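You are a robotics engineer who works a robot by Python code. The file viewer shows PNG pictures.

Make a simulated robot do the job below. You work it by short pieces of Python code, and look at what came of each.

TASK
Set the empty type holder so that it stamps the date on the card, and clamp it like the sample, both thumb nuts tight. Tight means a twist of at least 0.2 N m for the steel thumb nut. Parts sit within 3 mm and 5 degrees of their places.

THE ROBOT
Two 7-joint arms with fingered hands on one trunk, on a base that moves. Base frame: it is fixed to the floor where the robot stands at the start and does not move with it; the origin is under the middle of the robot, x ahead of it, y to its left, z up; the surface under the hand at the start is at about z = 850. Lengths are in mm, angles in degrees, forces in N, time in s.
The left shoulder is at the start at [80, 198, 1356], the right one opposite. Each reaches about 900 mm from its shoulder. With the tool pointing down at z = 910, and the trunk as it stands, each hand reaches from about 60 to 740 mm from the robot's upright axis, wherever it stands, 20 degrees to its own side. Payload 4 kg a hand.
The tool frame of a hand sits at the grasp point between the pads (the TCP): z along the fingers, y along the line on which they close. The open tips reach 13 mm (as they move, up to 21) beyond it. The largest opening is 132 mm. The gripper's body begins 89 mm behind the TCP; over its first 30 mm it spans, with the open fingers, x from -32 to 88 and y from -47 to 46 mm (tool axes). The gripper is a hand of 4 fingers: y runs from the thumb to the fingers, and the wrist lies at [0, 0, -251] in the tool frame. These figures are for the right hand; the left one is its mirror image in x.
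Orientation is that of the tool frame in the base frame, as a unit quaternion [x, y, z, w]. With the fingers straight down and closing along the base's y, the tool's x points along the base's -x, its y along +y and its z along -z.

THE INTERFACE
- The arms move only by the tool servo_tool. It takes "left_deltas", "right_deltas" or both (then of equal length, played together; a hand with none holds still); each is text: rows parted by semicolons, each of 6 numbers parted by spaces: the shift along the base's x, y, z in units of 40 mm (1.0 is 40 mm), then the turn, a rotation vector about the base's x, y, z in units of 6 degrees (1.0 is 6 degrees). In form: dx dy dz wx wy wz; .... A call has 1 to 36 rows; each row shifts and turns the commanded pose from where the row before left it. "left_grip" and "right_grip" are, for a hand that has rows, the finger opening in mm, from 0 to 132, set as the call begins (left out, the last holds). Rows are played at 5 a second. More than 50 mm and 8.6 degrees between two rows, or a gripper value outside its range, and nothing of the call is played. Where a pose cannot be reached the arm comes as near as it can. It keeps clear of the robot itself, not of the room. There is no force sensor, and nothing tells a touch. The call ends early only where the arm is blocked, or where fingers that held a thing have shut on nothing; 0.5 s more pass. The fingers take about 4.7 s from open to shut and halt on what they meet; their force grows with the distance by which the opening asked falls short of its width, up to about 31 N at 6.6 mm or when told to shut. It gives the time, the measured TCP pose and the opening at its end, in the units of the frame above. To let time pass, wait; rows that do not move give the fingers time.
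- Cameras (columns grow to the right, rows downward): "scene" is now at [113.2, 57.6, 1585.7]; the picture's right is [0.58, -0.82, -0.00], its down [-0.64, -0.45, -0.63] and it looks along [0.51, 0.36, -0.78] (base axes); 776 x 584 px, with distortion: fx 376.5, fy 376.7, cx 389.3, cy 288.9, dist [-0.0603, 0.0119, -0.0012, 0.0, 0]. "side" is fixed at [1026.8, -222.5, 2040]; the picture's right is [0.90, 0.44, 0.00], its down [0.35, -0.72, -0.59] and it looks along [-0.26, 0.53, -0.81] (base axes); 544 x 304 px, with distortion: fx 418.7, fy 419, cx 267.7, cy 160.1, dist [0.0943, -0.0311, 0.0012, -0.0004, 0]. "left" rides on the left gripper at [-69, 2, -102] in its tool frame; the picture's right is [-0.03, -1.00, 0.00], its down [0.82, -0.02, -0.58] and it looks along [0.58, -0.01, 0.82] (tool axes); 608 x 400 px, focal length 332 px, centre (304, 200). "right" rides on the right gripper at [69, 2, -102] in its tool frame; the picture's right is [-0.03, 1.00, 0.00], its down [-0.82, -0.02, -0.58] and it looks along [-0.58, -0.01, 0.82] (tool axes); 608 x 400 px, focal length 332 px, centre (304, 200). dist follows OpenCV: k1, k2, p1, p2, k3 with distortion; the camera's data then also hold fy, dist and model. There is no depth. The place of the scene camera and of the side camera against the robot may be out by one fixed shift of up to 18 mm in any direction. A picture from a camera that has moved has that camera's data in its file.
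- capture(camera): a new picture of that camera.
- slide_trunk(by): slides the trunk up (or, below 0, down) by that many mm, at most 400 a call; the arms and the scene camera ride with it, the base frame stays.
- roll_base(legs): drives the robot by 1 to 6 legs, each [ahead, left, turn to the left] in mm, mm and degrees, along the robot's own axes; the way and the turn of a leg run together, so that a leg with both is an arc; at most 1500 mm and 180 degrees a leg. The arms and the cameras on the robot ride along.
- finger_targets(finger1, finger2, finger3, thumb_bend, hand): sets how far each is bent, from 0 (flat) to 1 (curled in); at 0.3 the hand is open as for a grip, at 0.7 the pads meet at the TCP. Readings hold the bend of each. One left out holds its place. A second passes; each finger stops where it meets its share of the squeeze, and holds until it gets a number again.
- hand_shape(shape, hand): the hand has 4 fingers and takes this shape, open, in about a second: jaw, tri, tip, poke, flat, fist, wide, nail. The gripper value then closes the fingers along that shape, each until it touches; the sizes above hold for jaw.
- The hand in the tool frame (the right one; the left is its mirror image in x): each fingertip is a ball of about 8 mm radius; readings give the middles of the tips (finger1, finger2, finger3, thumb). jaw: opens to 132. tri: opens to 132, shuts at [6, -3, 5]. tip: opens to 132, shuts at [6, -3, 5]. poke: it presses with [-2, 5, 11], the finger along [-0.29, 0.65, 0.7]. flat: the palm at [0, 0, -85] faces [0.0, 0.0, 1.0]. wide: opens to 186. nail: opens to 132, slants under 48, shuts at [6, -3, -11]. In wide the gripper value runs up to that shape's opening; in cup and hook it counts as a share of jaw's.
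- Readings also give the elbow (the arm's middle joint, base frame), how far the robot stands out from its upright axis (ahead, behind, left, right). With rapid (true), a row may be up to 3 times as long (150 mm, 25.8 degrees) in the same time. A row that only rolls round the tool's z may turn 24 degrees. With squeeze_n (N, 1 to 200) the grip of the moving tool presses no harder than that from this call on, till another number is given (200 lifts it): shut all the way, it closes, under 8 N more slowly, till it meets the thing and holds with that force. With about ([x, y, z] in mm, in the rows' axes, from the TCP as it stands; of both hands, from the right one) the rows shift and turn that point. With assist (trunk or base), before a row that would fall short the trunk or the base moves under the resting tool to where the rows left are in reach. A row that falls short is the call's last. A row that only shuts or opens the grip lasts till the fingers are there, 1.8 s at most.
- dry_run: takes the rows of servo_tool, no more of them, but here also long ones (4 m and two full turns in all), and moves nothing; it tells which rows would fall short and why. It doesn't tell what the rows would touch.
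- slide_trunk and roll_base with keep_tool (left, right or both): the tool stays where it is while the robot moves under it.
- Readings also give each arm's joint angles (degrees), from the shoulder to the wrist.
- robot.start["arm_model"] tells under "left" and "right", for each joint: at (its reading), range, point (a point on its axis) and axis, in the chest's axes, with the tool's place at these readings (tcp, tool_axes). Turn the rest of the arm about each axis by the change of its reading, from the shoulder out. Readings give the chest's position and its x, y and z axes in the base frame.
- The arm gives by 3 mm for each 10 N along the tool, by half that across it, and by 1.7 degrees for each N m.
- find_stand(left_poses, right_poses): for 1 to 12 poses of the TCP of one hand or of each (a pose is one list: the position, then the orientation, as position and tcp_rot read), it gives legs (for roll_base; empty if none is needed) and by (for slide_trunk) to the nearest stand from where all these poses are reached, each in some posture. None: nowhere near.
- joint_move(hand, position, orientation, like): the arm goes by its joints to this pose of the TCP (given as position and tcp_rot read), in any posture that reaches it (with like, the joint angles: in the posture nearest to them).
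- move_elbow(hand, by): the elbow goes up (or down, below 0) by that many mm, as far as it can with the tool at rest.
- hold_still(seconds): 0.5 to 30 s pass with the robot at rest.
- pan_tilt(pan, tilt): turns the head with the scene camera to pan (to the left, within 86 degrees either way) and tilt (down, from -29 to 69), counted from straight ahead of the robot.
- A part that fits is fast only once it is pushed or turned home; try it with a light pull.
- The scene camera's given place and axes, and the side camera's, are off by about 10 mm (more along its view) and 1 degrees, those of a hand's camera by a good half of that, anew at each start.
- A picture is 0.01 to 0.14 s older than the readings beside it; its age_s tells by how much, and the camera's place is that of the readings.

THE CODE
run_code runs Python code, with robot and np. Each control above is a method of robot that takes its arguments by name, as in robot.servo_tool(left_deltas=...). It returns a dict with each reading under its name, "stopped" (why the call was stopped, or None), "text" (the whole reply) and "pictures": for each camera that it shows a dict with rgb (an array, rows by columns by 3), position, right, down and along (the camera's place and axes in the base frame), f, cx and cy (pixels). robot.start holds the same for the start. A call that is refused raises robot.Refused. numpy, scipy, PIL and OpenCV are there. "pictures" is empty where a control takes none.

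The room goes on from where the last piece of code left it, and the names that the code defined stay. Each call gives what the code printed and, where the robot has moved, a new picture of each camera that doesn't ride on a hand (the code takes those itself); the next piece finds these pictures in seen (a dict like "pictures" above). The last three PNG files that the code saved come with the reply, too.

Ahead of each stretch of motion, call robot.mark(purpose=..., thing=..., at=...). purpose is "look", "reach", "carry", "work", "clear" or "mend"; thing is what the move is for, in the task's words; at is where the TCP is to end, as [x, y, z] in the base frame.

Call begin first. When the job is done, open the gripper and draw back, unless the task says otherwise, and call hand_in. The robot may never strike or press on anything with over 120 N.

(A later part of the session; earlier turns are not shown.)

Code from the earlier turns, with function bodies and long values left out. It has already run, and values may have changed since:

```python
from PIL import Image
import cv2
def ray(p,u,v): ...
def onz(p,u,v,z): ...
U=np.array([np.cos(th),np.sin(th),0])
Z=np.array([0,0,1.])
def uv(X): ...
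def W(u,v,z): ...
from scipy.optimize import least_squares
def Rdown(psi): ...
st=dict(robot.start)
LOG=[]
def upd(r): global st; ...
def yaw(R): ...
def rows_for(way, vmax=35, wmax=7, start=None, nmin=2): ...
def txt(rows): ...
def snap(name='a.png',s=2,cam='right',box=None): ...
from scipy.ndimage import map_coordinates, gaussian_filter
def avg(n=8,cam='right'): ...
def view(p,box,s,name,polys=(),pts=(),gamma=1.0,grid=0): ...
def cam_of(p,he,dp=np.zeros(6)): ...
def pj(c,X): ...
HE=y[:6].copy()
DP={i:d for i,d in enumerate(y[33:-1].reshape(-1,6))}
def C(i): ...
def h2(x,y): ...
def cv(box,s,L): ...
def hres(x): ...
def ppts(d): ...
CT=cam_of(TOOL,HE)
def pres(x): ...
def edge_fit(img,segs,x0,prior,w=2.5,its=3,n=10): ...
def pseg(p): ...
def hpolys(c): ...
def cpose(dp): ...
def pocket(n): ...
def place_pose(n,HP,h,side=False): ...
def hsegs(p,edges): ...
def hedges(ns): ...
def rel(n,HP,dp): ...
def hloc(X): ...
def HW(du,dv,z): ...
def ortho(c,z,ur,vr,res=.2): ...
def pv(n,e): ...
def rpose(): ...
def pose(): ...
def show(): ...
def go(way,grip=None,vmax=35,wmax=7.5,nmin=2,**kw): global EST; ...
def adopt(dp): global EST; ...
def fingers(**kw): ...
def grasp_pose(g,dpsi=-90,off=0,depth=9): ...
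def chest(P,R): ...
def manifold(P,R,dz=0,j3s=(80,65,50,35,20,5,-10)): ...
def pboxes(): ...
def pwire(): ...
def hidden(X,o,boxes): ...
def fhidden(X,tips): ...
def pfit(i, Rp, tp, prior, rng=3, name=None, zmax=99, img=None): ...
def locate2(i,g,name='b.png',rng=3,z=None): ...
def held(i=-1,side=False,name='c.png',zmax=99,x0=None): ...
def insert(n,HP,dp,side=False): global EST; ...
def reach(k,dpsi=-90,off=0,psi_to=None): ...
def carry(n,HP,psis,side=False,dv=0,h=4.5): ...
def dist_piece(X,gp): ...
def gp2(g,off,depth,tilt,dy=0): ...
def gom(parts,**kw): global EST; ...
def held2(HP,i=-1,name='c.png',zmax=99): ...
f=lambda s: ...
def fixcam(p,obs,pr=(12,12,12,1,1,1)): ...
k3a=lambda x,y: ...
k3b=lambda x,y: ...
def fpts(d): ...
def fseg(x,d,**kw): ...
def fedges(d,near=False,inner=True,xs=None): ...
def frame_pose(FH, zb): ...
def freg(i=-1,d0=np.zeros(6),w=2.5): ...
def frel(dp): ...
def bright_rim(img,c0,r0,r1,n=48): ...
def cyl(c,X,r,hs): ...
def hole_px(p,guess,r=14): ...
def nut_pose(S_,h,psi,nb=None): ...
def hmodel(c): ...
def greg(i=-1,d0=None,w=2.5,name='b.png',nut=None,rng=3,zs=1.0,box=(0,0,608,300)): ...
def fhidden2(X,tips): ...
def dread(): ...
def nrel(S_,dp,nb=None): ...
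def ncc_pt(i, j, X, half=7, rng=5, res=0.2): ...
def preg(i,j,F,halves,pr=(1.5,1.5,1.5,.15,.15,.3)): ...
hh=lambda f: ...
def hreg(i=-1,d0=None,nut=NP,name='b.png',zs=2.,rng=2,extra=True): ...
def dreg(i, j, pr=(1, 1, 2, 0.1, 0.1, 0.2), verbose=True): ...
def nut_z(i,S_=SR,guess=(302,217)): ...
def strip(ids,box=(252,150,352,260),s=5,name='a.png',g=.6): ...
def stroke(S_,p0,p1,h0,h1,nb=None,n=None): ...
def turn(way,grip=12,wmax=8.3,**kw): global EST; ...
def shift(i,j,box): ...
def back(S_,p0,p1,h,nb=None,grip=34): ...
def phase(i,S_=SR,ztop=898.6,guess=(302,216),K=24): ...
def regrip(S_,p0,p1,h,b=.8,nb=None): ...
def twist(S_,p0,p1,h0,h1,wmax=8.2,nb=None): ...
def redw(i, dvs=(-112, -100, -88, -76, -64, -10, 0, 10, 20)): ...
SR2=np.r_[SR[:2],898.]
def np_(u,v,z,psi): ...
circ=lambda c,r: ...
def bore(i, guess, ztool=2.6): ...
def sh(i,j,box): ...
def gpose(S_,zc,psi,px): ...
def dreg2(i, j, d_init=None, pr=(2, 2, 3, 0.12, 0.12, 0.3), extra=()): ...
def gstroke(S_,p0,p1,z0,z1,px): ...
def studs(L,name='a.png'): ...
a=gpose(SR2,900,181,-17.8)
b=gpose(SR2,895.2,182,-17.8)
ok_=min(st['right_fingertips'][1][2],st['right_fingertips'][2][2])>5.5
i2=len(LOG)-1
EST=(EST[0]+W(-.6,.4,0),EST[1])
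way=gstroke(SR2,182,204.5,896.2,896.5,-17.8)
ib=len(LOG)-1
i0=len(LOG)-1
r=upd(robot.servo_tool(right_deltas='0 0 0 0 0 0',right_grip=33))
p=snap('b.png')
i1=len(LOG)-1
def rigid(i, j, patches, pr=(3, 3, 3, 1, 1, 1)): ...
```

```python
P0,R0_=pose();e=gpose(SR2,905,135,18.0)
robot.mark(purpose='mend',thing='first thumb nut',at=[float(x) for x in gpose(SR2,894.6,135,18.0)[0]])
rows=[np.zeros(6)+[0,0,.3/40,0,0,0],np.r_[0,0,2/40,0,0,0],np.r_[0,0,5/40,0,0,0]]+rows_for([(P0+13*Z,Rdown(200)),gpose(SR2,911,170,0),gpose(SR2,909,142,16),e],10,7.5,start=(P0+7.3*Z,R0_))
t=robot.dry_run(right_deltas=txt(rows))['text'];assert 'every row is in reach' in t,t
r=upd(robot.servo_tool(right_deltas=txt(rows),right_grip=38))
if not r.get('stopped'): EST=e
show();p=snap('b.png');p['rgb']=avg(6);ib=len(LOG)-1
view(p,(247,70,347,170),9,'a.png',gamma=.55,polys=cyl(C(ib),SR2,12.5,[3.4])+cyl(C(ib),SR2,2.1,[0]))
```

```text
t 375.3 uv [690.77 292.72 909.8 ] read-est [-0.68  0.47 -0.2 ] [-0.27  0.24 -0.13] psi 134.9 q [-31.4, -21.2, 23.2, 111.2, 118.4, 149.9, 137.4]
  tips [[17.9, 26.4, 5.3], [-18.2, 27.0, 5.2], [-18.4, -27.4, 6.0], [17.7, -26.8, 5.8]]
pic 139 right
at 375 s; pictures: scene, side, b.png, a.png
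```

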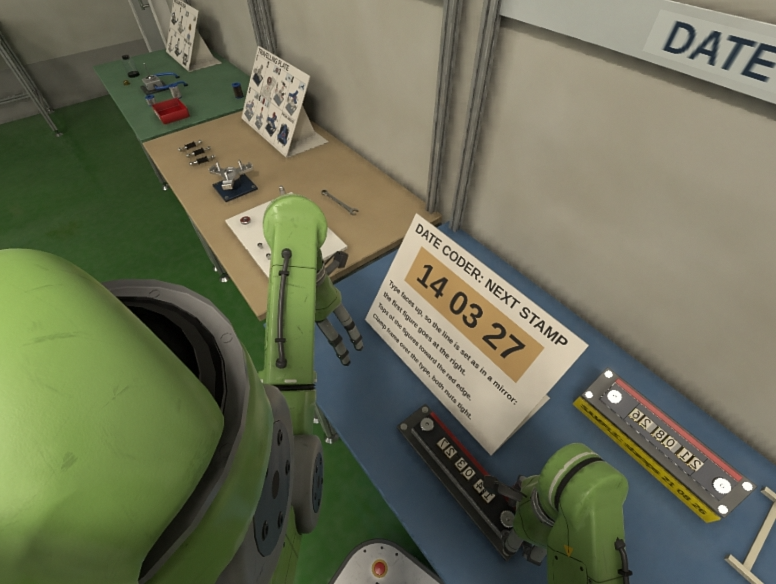

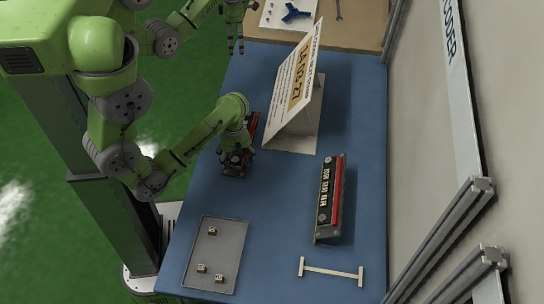

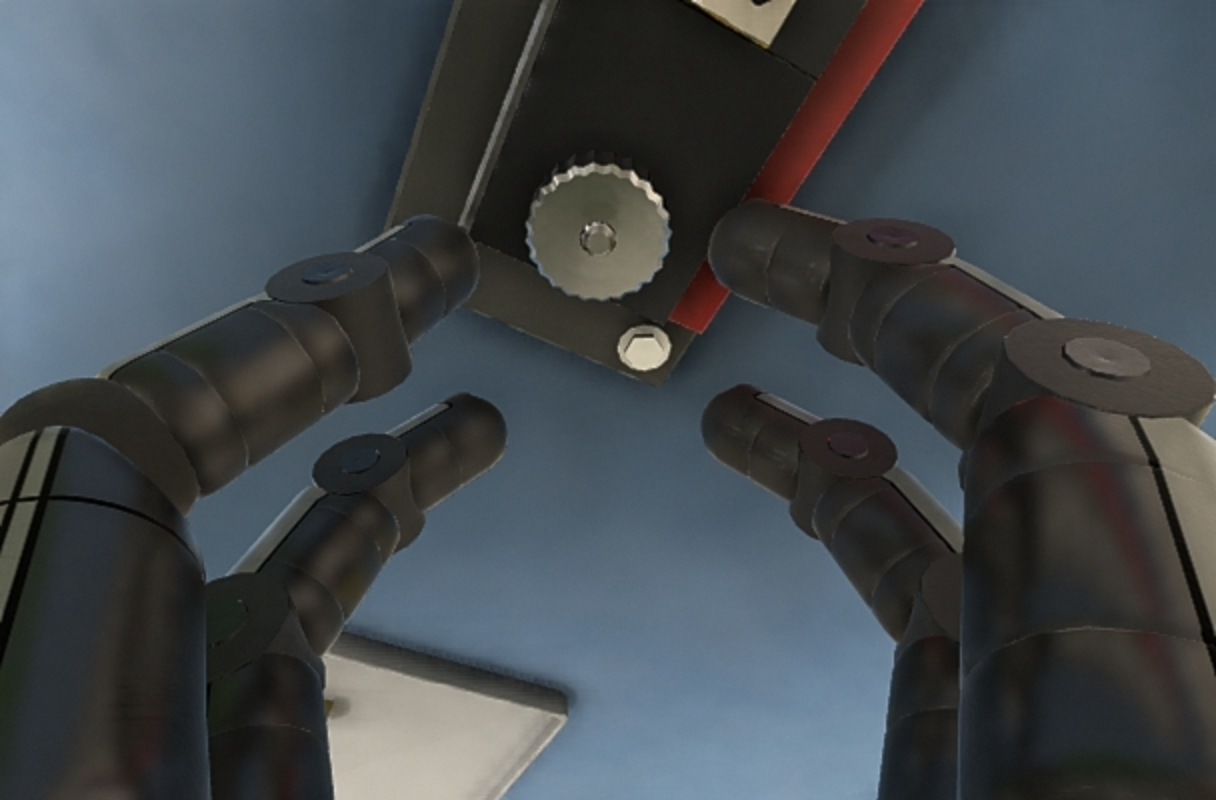

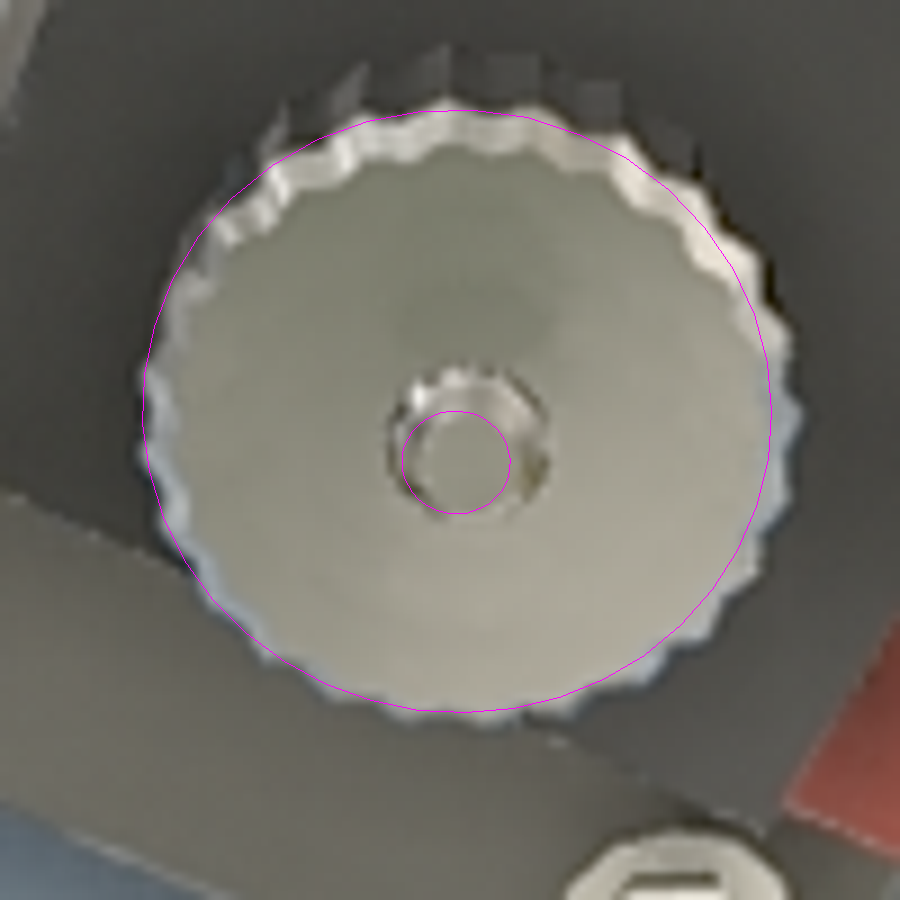

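```python
X=onz(C(139),*cv((247,70),9,[(468,465)])[0],898);adopt(np.r_[SR2-X,0,0,0])
b=gpose(SR2,894.3,135,18.0)
go([b],vmax=4.5);p=snap(None);p['rgb']=avg(4);i0=len(LOG)-1
r=upd(robot.servo_tool(right_deltas=txt([np.zeros(6)]*3),right_grip=0));show();print(r['right_gripper_width'])
n0=len(LOG)
for k in range(3): snap(None)
strip([i0,n0,n0+1,n0+2,116],box=(205,80,390,230),s=2,g=.6)
phase(i0,ztop=895.9,guess=(297,131));phase(n0+2,ztop=895.9,guess=(297,131))
```

```text
t 376.3 uv [691.94 292.8  899.  ] read-est [ 0.49  0.55 -0.3 ] [-0.12  0.3  -0.03] psi 135.0 q [-31.3, -20.0, 20.4, 111.2, 121.4, 146.3, 140.2]
  tips [[17.9, 26.4, 5.3], [-18.2, 27.0, 5.2], [-18.4, -27.4, 6.0], [17.7, -26.8, 5.8]]
pic 140 right
t 378.7 uv [692.03 292.04 898.  ] read-est [ 0.58 -0.2  -1.3 ] [-0.17  0.19 -0.03] psi 135.0 q [-31.4, -20.0, 20.2, 111.3, 121.6, 145.9, 140.5]
  tips [[17.9, 17.1, 3.9], [-17.6, 5.8, 2.9], [-18.3, -4.2, 3.5], [17.8, -16.3, 3.7]]
15.8
pic 141 right
pic 142 right
pic 143 right
140 psi 135.0 centre px [293.88 136.29] ['amp 0.1 phase 2.3', 'amp 0.5 phase 7.1']
143 psi 135.0 centre px [297.58 135.85] ['amp 0.2 phase 1.7', 'amp 1.6 phase 1.2']
at 379 s; pictures: scene, side, a.png
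```

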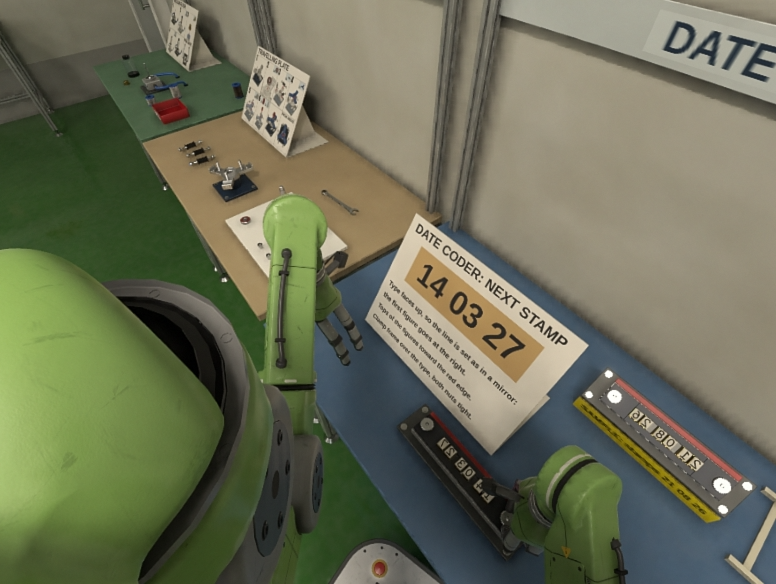

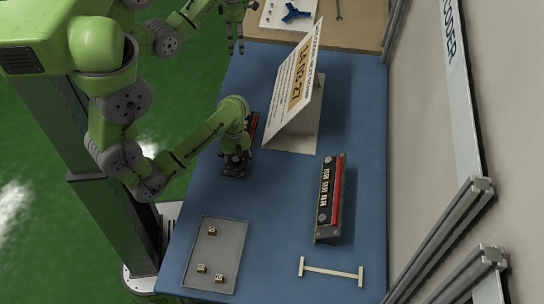

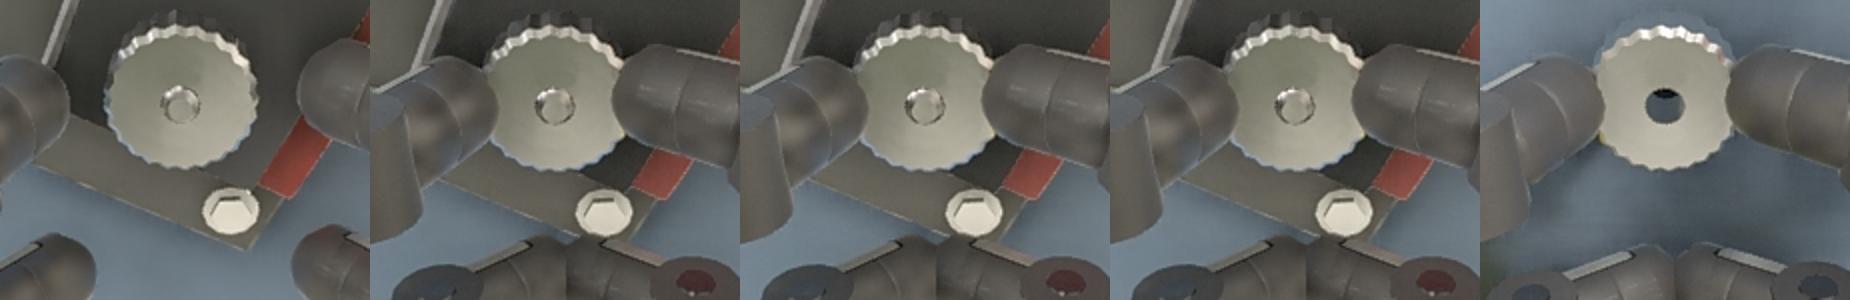

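```python
way=gstroke(SR2,135,157.5,894.3,894.3,18.0)
robot.mark(purpose='mend',thing='first thumb nut',at=[float(x) for x in way[-1][0]])
go(way,wmax=4);p=snap('b.png');p['rgb']=avg(6);ib=len(LOG)-1
def polar(L,name='a.png',ztool=2.5):
    # the rim unrolled against the base's azimuth (mod 15 marks)
    rows=[]
    for i,x,y in L:
        p=LOG[i];r_=ray(CT,x,y);X=CT['position']+r_*(ztool-CT['position'][2])/r_[2];ps=yaw(p['R'])
        az=np.arange(0,360,.2);rr=np.arange(14,9,-.04);t=np.radians(ps-az)
        Pn=X+np.stack([np.outer(rr,np.cos(t)),np.outer(rr,np.sin(t)),np.zeros((len(rr),len(az)))],-1).reshape(-1,3);q=pj(CT,Pn).astype(np.float32).reshape(len(rr),len(az),2)
        A=cv2.remap(p['rgb'].astype(np.float32),q[...,0],q[...,1],cv2.INTER_CUBIC);A=(255*(A.clip(0,255)/255)**.6).astype(np.uint8);A[-25:,::75]=(255,0,0);rows.append(A)
    Image.fromarray(np.vstack(rows)).save(name)
polar([(140,294.8,132),(143,297,132.5),(ib,297,132.5),(136,300.4,215.2)])
strip([143,ib],box=(235,70,360,190),s=6,g=.6,name='c.png')
```

```text
t 380.6 uv [695.68 297.13 898.9 ] read-est [-1.13  0.35 -0.4 ] [-0.36 -0.05 -0.34] psi 157.2 q [-31.5, -20.6, 23.4, 108.2, 122.1, 144.9, 119.1]
  tips [[17.9, 17.1, 3.9], [-17.6, 5.8, 2.9], [-18.3, -4.2, 3.5], [17.8, -16.3, 3.7]]
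pic 144 right
at 381 s; pictures: scene, side, b.png, a.png, c.png
```

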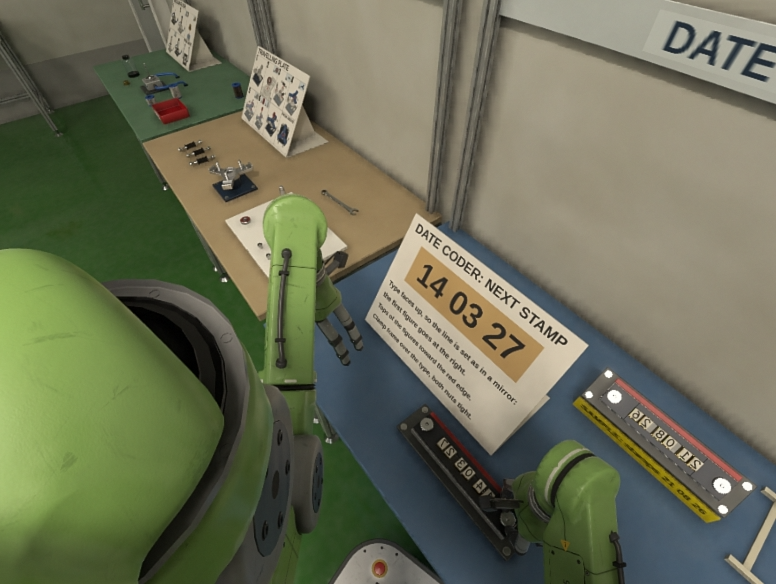

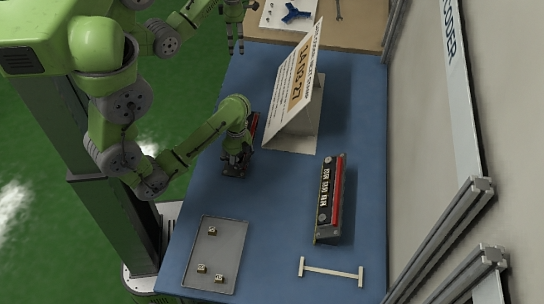

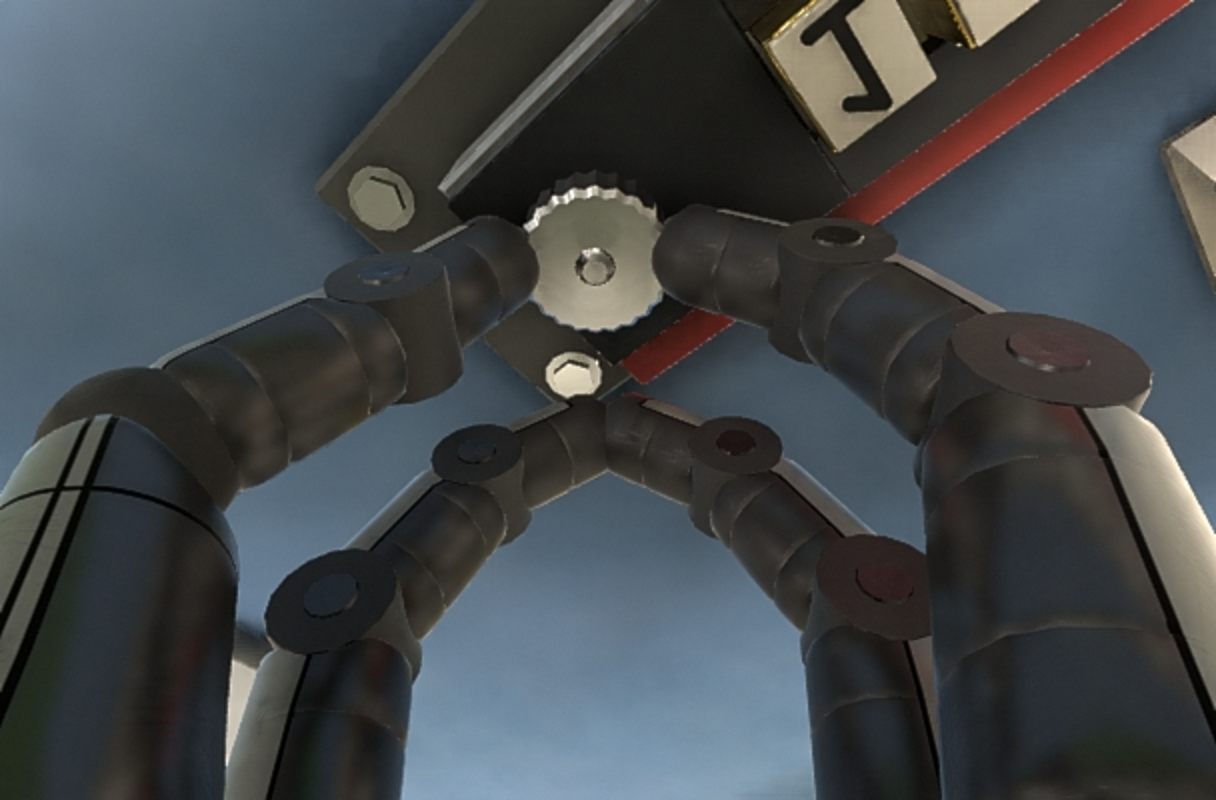

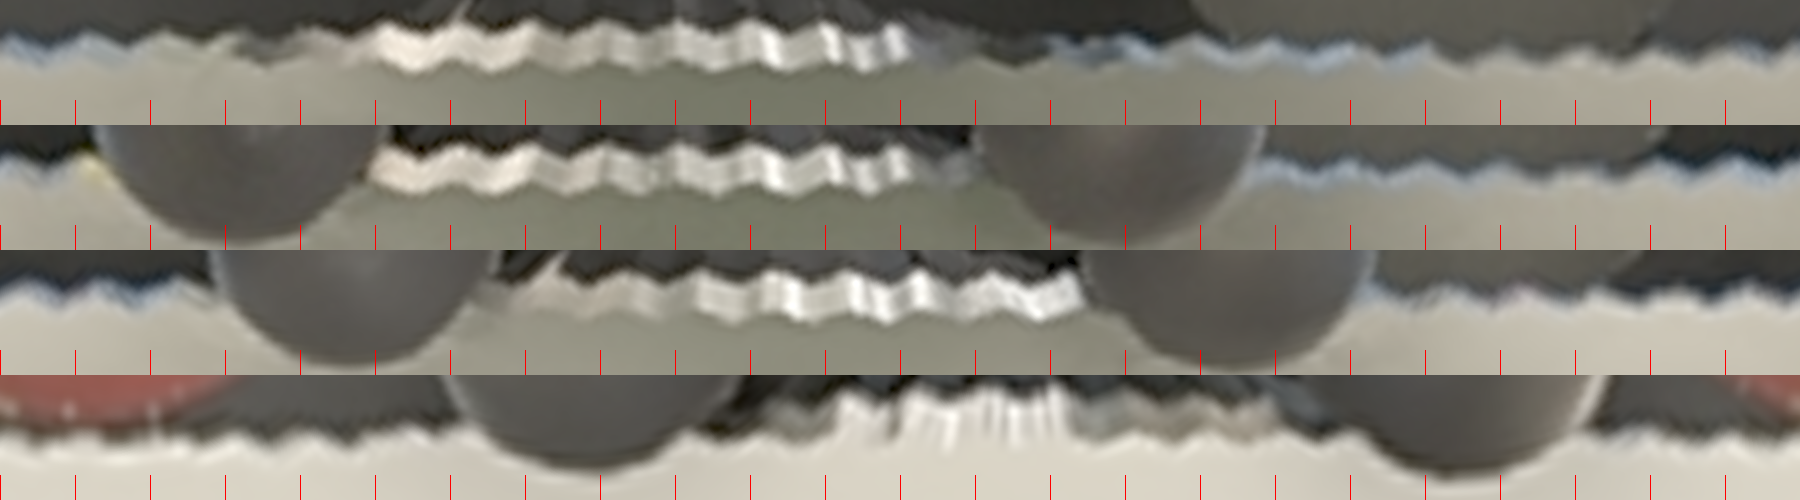

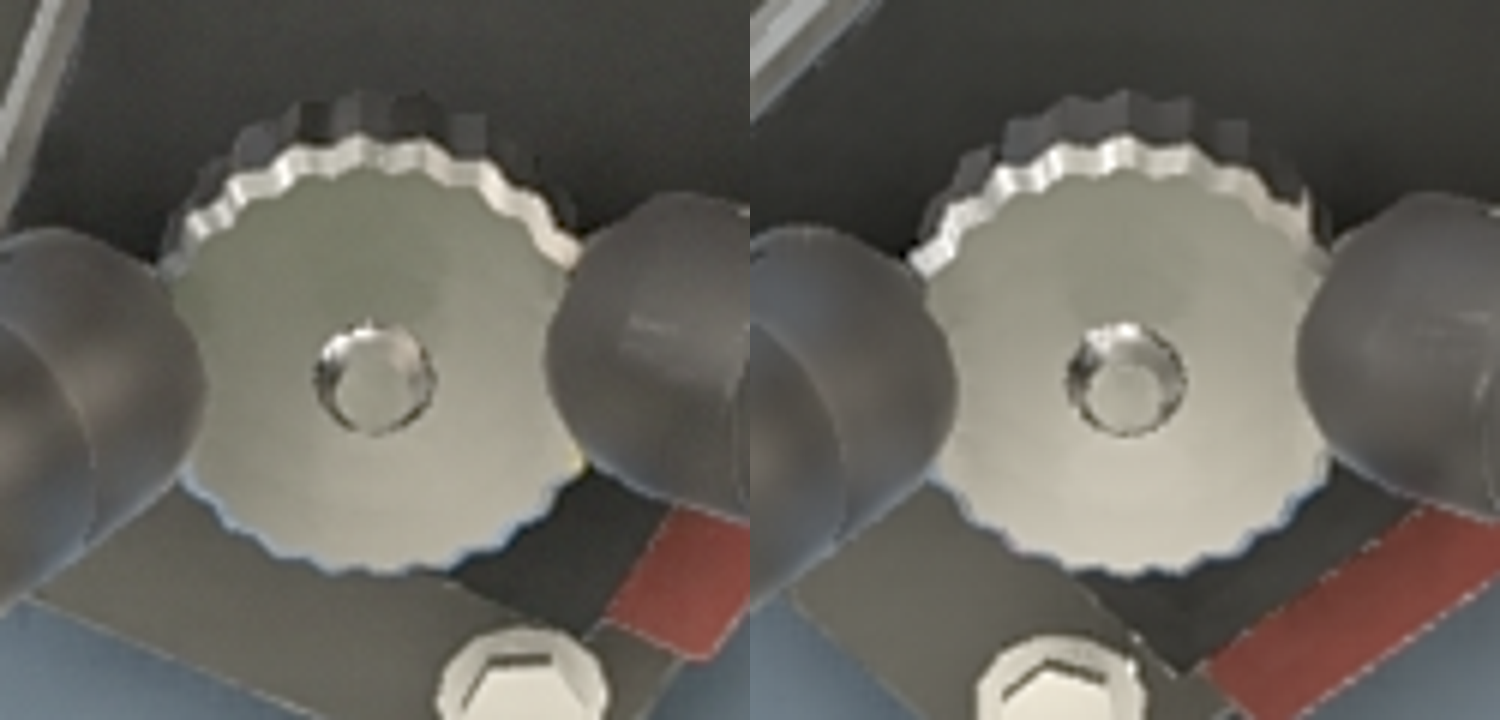

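```python
way=gstroke(SR2,157.5,225,894.4,894.6,18.0)
robot.mark(purpose='mend',thing='first thumb nut',at=[float(x) for x in way[-1][0]])
go(way,wmax=6);p=snap('b.png');p['rgb']=avg(6);ib=len(LOG)-1
polar([(143,297,132.5),(144,297,132.5),(ib,297,132.5)])
strip([144,ib],box=(235,70,360,190),s=6,g=.6,name='c.png')
```

```text
t 383.7 uv [698.35 316.45 898.8 ] read-est [-0.16 -0.25 -0.8 ] [-0.12 -0.3  -0.08] psi 224.9 q [-33.9, -23.0, 32.4, 99.9, 125.1, 140.7, 57.0]
  tips [[17.9, 17.1, 3.9], [-17.6, 5.8, 2.9], [-18.3, -4.2, 3.5], [17.8, -16.3, 3.7]]
pic 145 right
at 384 s; pictures: scene, side, b.png, a.png, c.png
```

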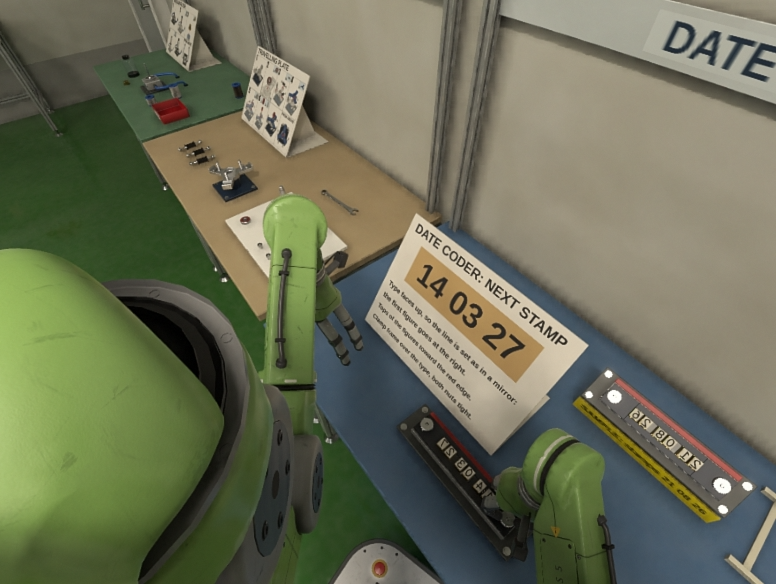

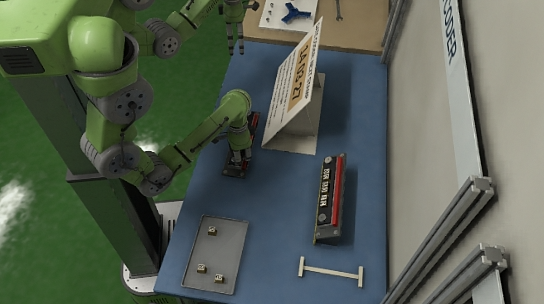

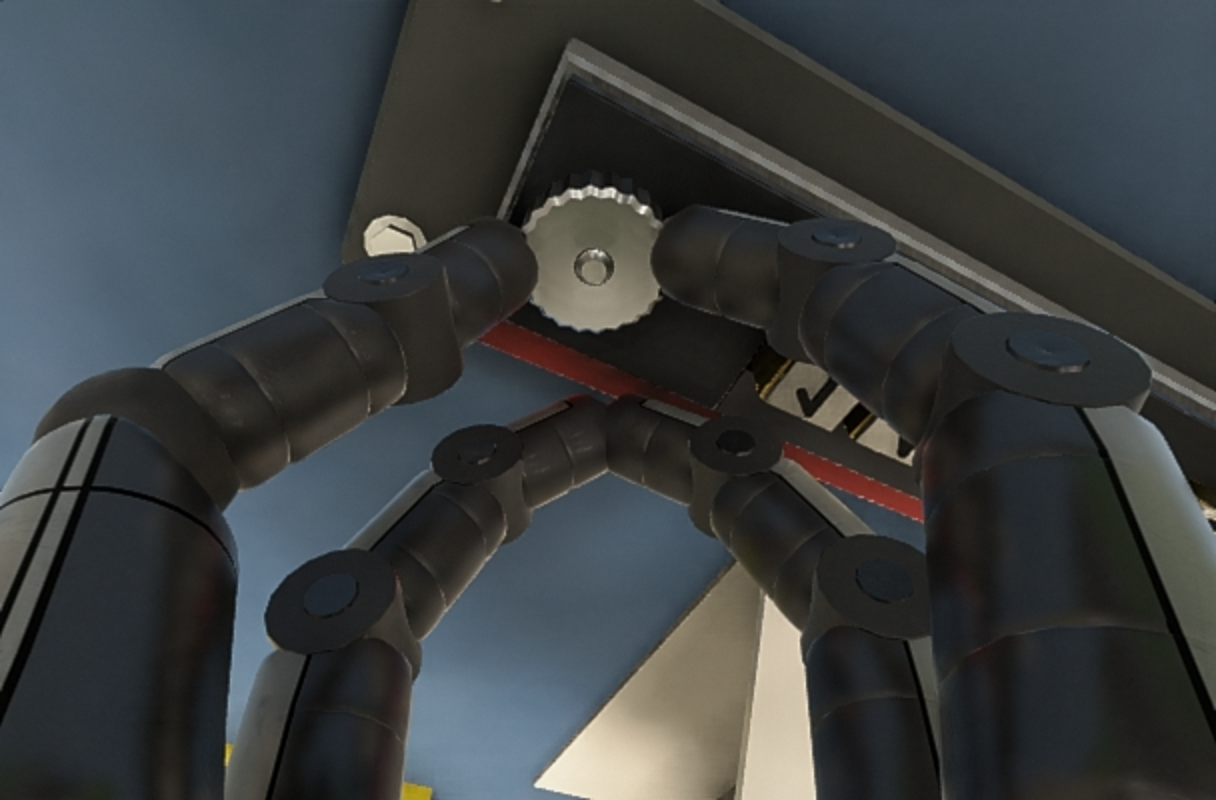

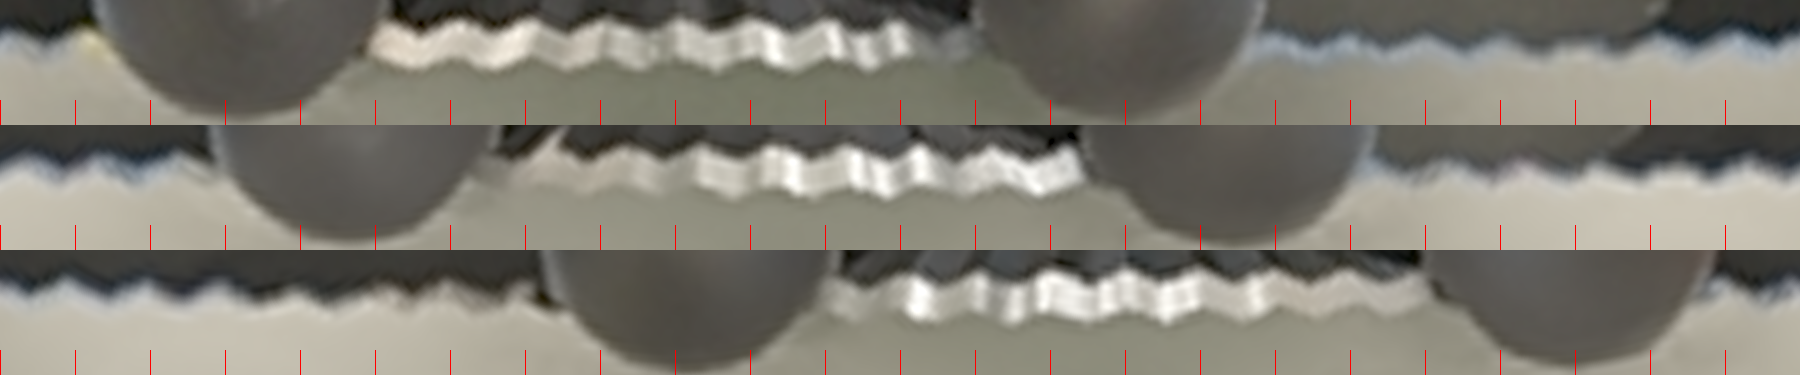

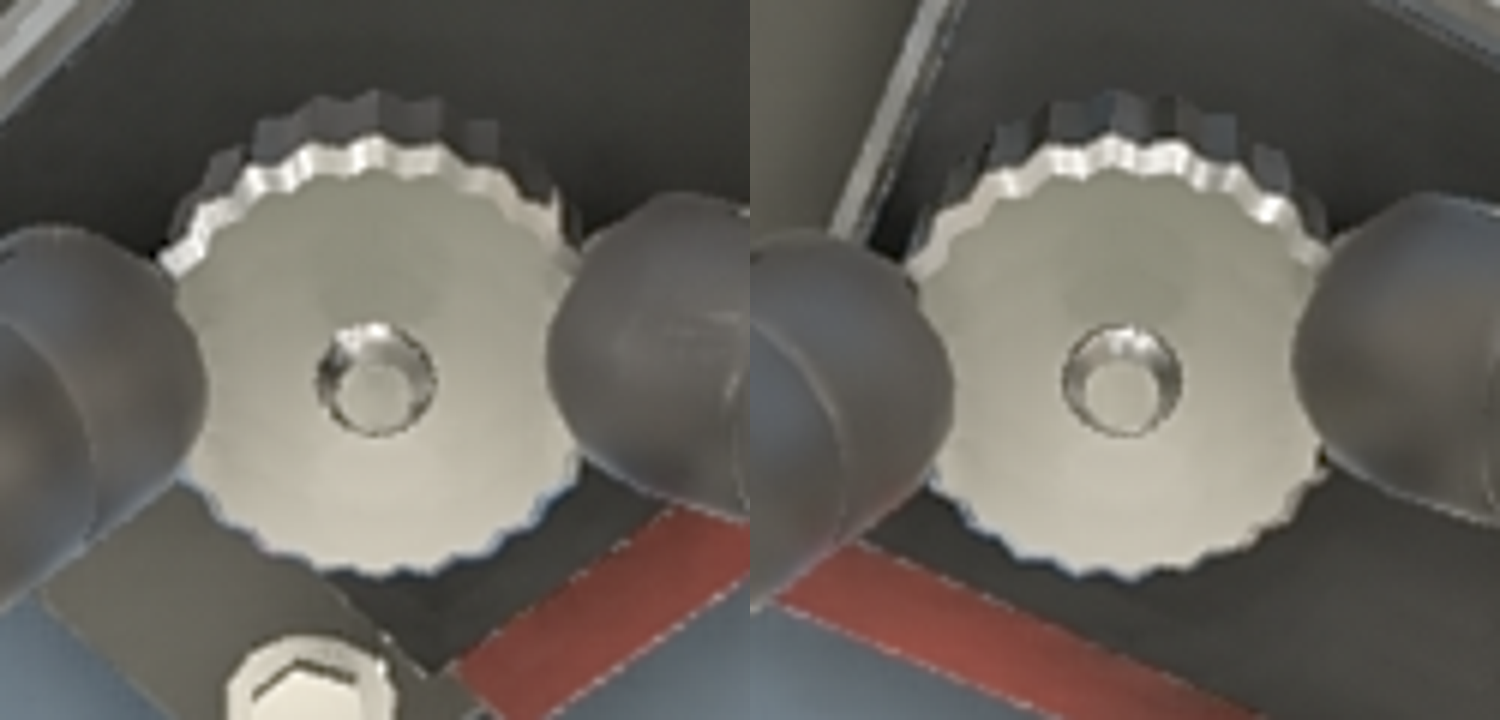

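```python
for i in (97,101,105,130): dreg2(88,i,d_init=DP.get(i,np.r_[W(0,1,.5),0,0,0])*[1,1,1,0,0,0]+DP[88]*[0,0,0,1,1,1],pr=(2,2,2,.25,.25,.4))
for i in (100,104,110): dreg2(96,i,d_init=DP[i]*[1,1,1,0,0,0]+DP[96]*[0,0,0,1,1,1],pr=(2,2,2,.25,.25,.4))
def fedge(i,side,dvs):
    c=C(i);a=LOG[i]['rgb'].astype(float);f=(a[...,2]-a[...,0]) if side<0 else (a[...,0]-a[...,1]);out=[]
    for dv in dvs:
        us=side*np.arange(19,27,.05)
        v=np.mean([map_coordinates(f,pj(c,np.array([HW(u,dv+k,886) for u in us]))[:,::-1].T,order=1) for k in np.arange(-3,3.1,.5)],0)
        g=np.gradient(gaussian_filter(v,4));out.append(round(float(us[g.argmax()]),2))
    print(i,out)
for i in (88,97,101,105,130): fedge(i,-1,(-5,5,15,25))
for i in (96,100,104,110,111): fedge(i,1,(-70,-15,-5,5))
```

```text
88 97 n 1775 dp [-1.03  0.23  2.31] [-0.35 -0.05  0.18] change [-0.18  0.08  0.25] [-0.28 -0.03 -0.3 ] rms 0.29
88 101 n 1670 dp [-0.54  0.19  2.55] [-0.21 -0.86  0.05] change [0.31 0.04 0.49] [-0.15 -0.84 -0.42] rms 0.47
88 105 n 1671 dp [-0.23 -0.66  4.19] [-0.64 -0.9  -0.27] change [ 0.62 -0.82  2.13] [-0.57 -0.88 -0.75] rms 0.49
88 130 n 1608 dp [-2.33  1.43 -1.44] [ 0.18  0.13 -0.55] change [-1.48  1.28 -3.5 ] [ 0.25  0.15 -1.03] rms 0.44
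96 100 n 1697 dp [ 0.96 -0.78  4.43] [ 0.33 -0.13  0.05] change [0.03 0.04 2.75] [-0.19 -0.14  0.08] rms 0.23
96 104 n 1641 dp [ 0.58 -0.26  2.8 ] [ 0.41 -0.05  0.12] change [-0.35  0.56  1.12] [-0.11 -0.06  0.15] rms 0.20
96 110 n 1676 dp [ 0.87 -0.18  2.26] [ 0.38  0.42 -0.1 ] change [-0.06  0.64  0.58] [-0.15  0.42 -0.08] rms 0.20
88 [-19.6, -22.5, -19.0, -19.0]
97 [-19.55, -22.2, -19.0, -19.0]
101 [-19.5, -21.45, -19.0, -19.0]
105 [-19.55, -22.35, -19.0, -19.0]
130 [-19.55, -23.4, -19.0, -19.0]
96 [21.45, 21.7, 21.65, 21.7]
100 [21.25, 21.8, 21.85, 22.0]
104 [21.55, 22.4, 22.65, 22.75]
110 [21.8, 23.35, 23.55, 23.8]
111 [22.0, 23.35, 23.65, 23.85]
at 384 s; pictures: none, as the robot has not moved
```

```python
e=gpose(SR2,904,174,-17.8)
robot.mark(purpose='mend',thing='first thumb nut',at=[float(x) for x in gpose(SR2,895.3,174,-17.8)[0]])
s1=gpose(SR2,894.8,221,18.0)
rows=rows_for([s1],5,2,nmin=2)+[np.zeros(6)]*2+rows_for([gpose(SR2,898,220,18.0),gpose(SR2,908,214,16.0),gpose(SR2,911,196,0),gpose(SR2,908,178,-16),e],8,7.5,start=s1)
t=robot.dry_run(right_deltas=txt(rows))['text'];assert 'every row is in reach' in t,t
r=upd(robot.servo_tool(right_deltas=txt(rows),right_grip=34))
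if not r.get('stopped'): EST=e
show();p=snap('b.png');p['rgb']=avg(6);ib=len(LOG)-1
view(p,(252,150,352,250),9,'a.png',gamma=.55,polys=cyl(C(ib),SR2,12.5,[3.15])+cyl(C(ib),SR2,2.1,[0]))
d=dreg2(126,ib,d_init=np.zeros(6),pr=(2,2,2,.3,.3,.4));redw(ib);redw(132)
```

```text
t 387.2 uv [666.44 314.1  909.3 ] read-est [ 0.19 -0.6   0.3 ] [-0.35 -0.1  -0.54] psi 173.5 q [-38.7, -21.8, 24.9, 109.7, 119.0, 148.8, 106.8]
  tips [[17.6, 25.3, 4.9], [-18.3, 24.7, 5.7], [-17.8, -25.0, 5.4], [17.7, -25.0, 4.9]]
pic 146 right
126 146 n 1646 dp [ 0.38 -0.08 -0.04] [-0.19 -0.08 -0.18] change [ 0.38 -0.08 -0.04] [-0.19 -0.08 -0.18] rms 0.35
146 cam du -73 dz 121 level width 5.64 [5.4, 5.05, None, None, 4.35, 2.4, 3.2, 3.15, None]
132 cam du -74 dz 119 level width 5.51 [4.75, 4.6, None, None, None, None, None, 3.05, 2.85]
at 387 s; pictures: scene, side, b.png, a.png
```

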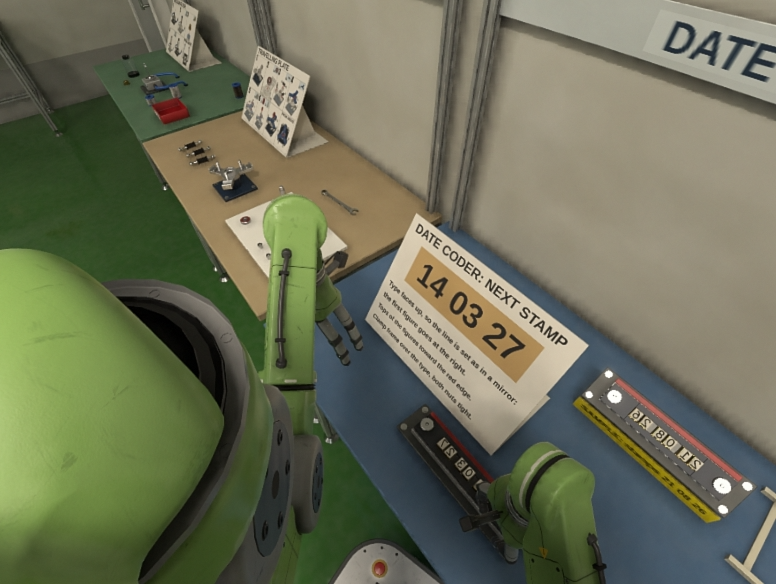

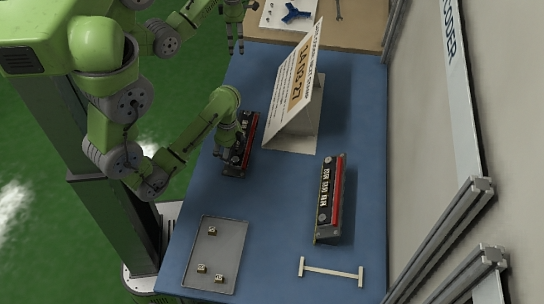

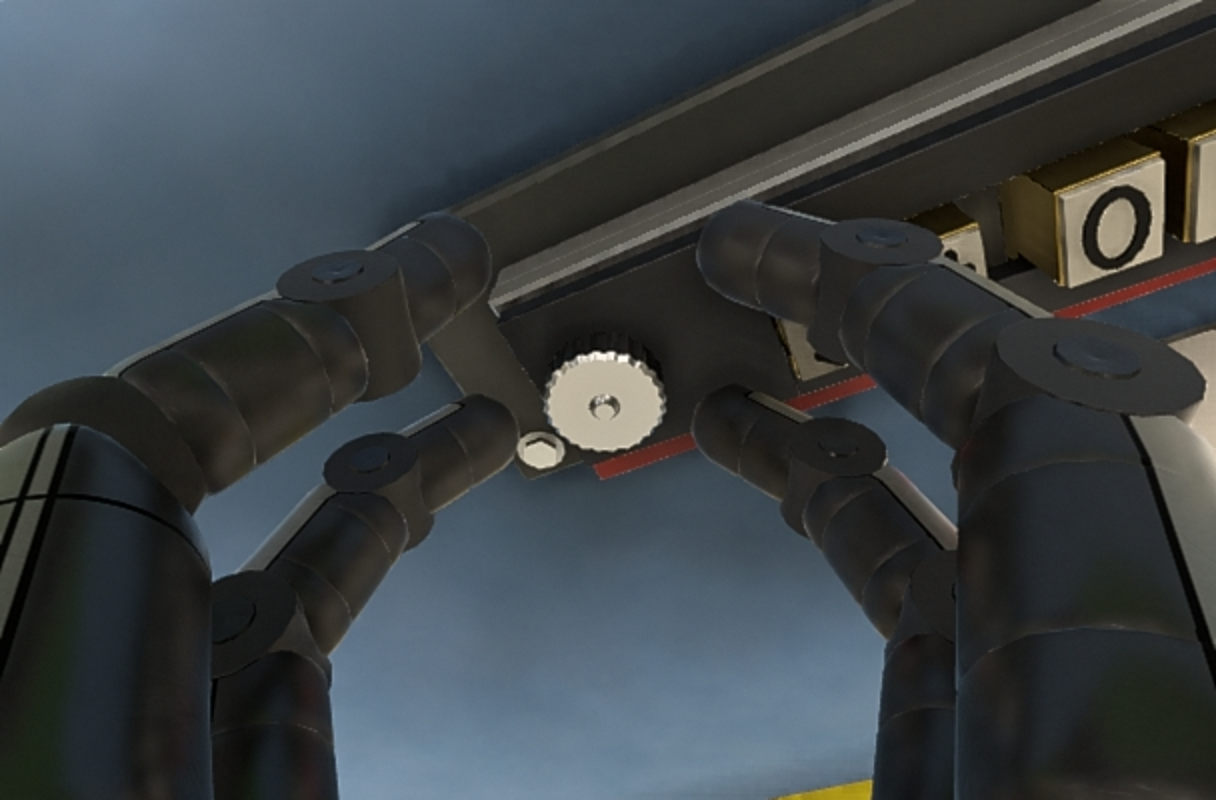

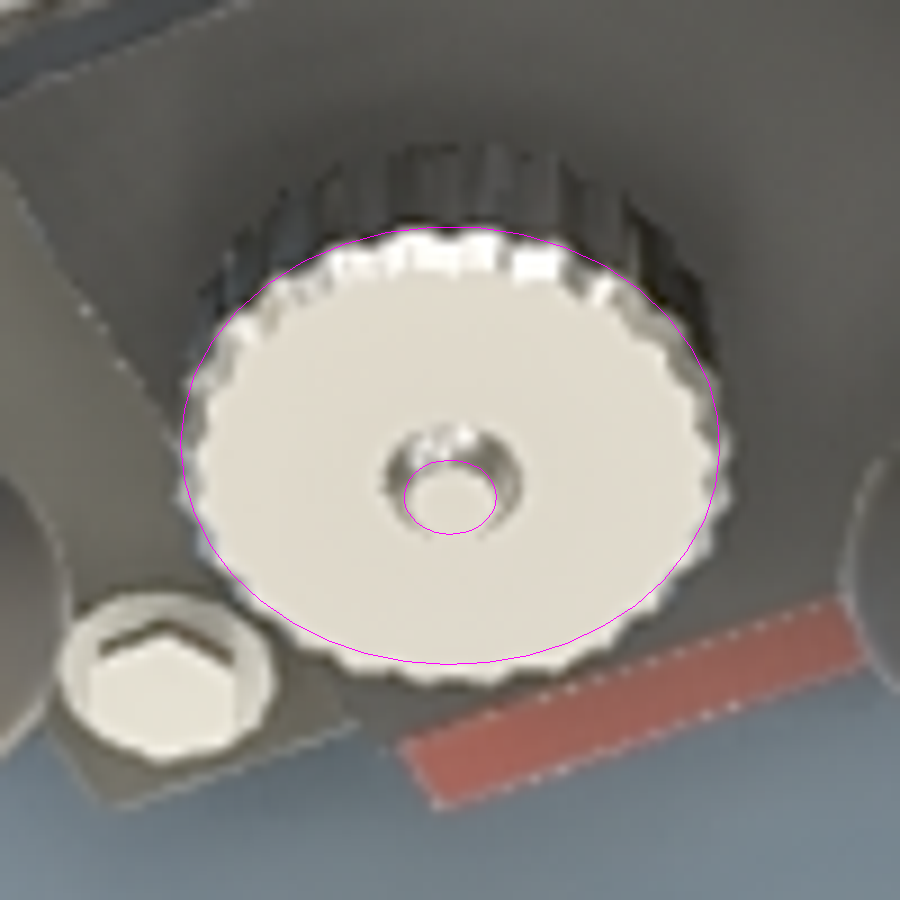

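```python
b=gpose(SR2,895.5,173,-17.8)
go([b],vmax=4.5)
way=gstroke(SR2,173,412,896.8,897.6,-17.8)
robot.mark(purpose='mend',thing='first thumb nut',at=[float(x) for x in way[-1][0]])
fingers(finger2=.72,finger3=.72,finger1=.67,thumb_bend=.67);p=snap(None);ia=len(LOG)-1
tp=np.array(st['right_fingertips']);assert abs(tp[0,1])<16 and abs(tp[3,1])<16 and tp[1,1]-tp[2,1]<38.5
go(way,wmax=8.2);p=snap('b.png');p['rgb']=avg(6);ib=len(LOG)-1
for i in (ia,ib): phase(i,ztop=896.5,guess=(302,213))
strip((101,105,ib),box=(262,175,342,250),s=7,g=.55)
```

```text
t 388.0 uv [666.56 316.67 900.5 ] read-est [0.18 1.68 0.  ] [-0.24 -0.1  -0.22] psi 172.8 q [-38.8, -20.7, 22.3, 109.9, 121.5, 145.8, 110.3]
  tips [[17.6, 25.3, 4.9], [-18.2, 25.3, 5.3], [-17.8, -25.0, 5.4], [17.7, -25.0, 4.9]]
t 389.0 uv [666.31 313.62 901.  ] read-est [-0.07 -1.36  0.5 ] [-0.24 -0.1  -0.34] psi 172.7 q [-38.9, -20.9, 22.4, 110.1, 121.3, 145.8, 110.3]
  tips [[18.1, 11.2, 5.2], [-17.4, 19.8, 6.5], [-18.6, -16.8, 7.5], [18.2, -13.5, 5.6]]
pic 147 right
t 395.7 uv [695.06 318.75 902.1 ] read-est [-2.11  0.31 -0.5 ] [-0.05  0.1  -0.15] psi 51.8 q [-34.3, -36.7, 57.3, 82.0, 134.1, 128.5, -121.0]
  tips [[18.1, 11.2, 5.2], [-17.9, 22.1, 8.3], [-17.7, -15.7, 5.7], [18.2, -13.5, 5.6]]
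pic 148 right
147 psi 173.0 centre px [304.1  216.28] ['amp 0.8 phase 4.1', 'amp 7.3 phase 0.1']
148 psi 52.0 centre px [308.78 210.55] ['amp 0.2 phase 13.7', 'amp 3.2 phase 5.6']
at 396 s; pictures: scene, side, b.png, a.png
```

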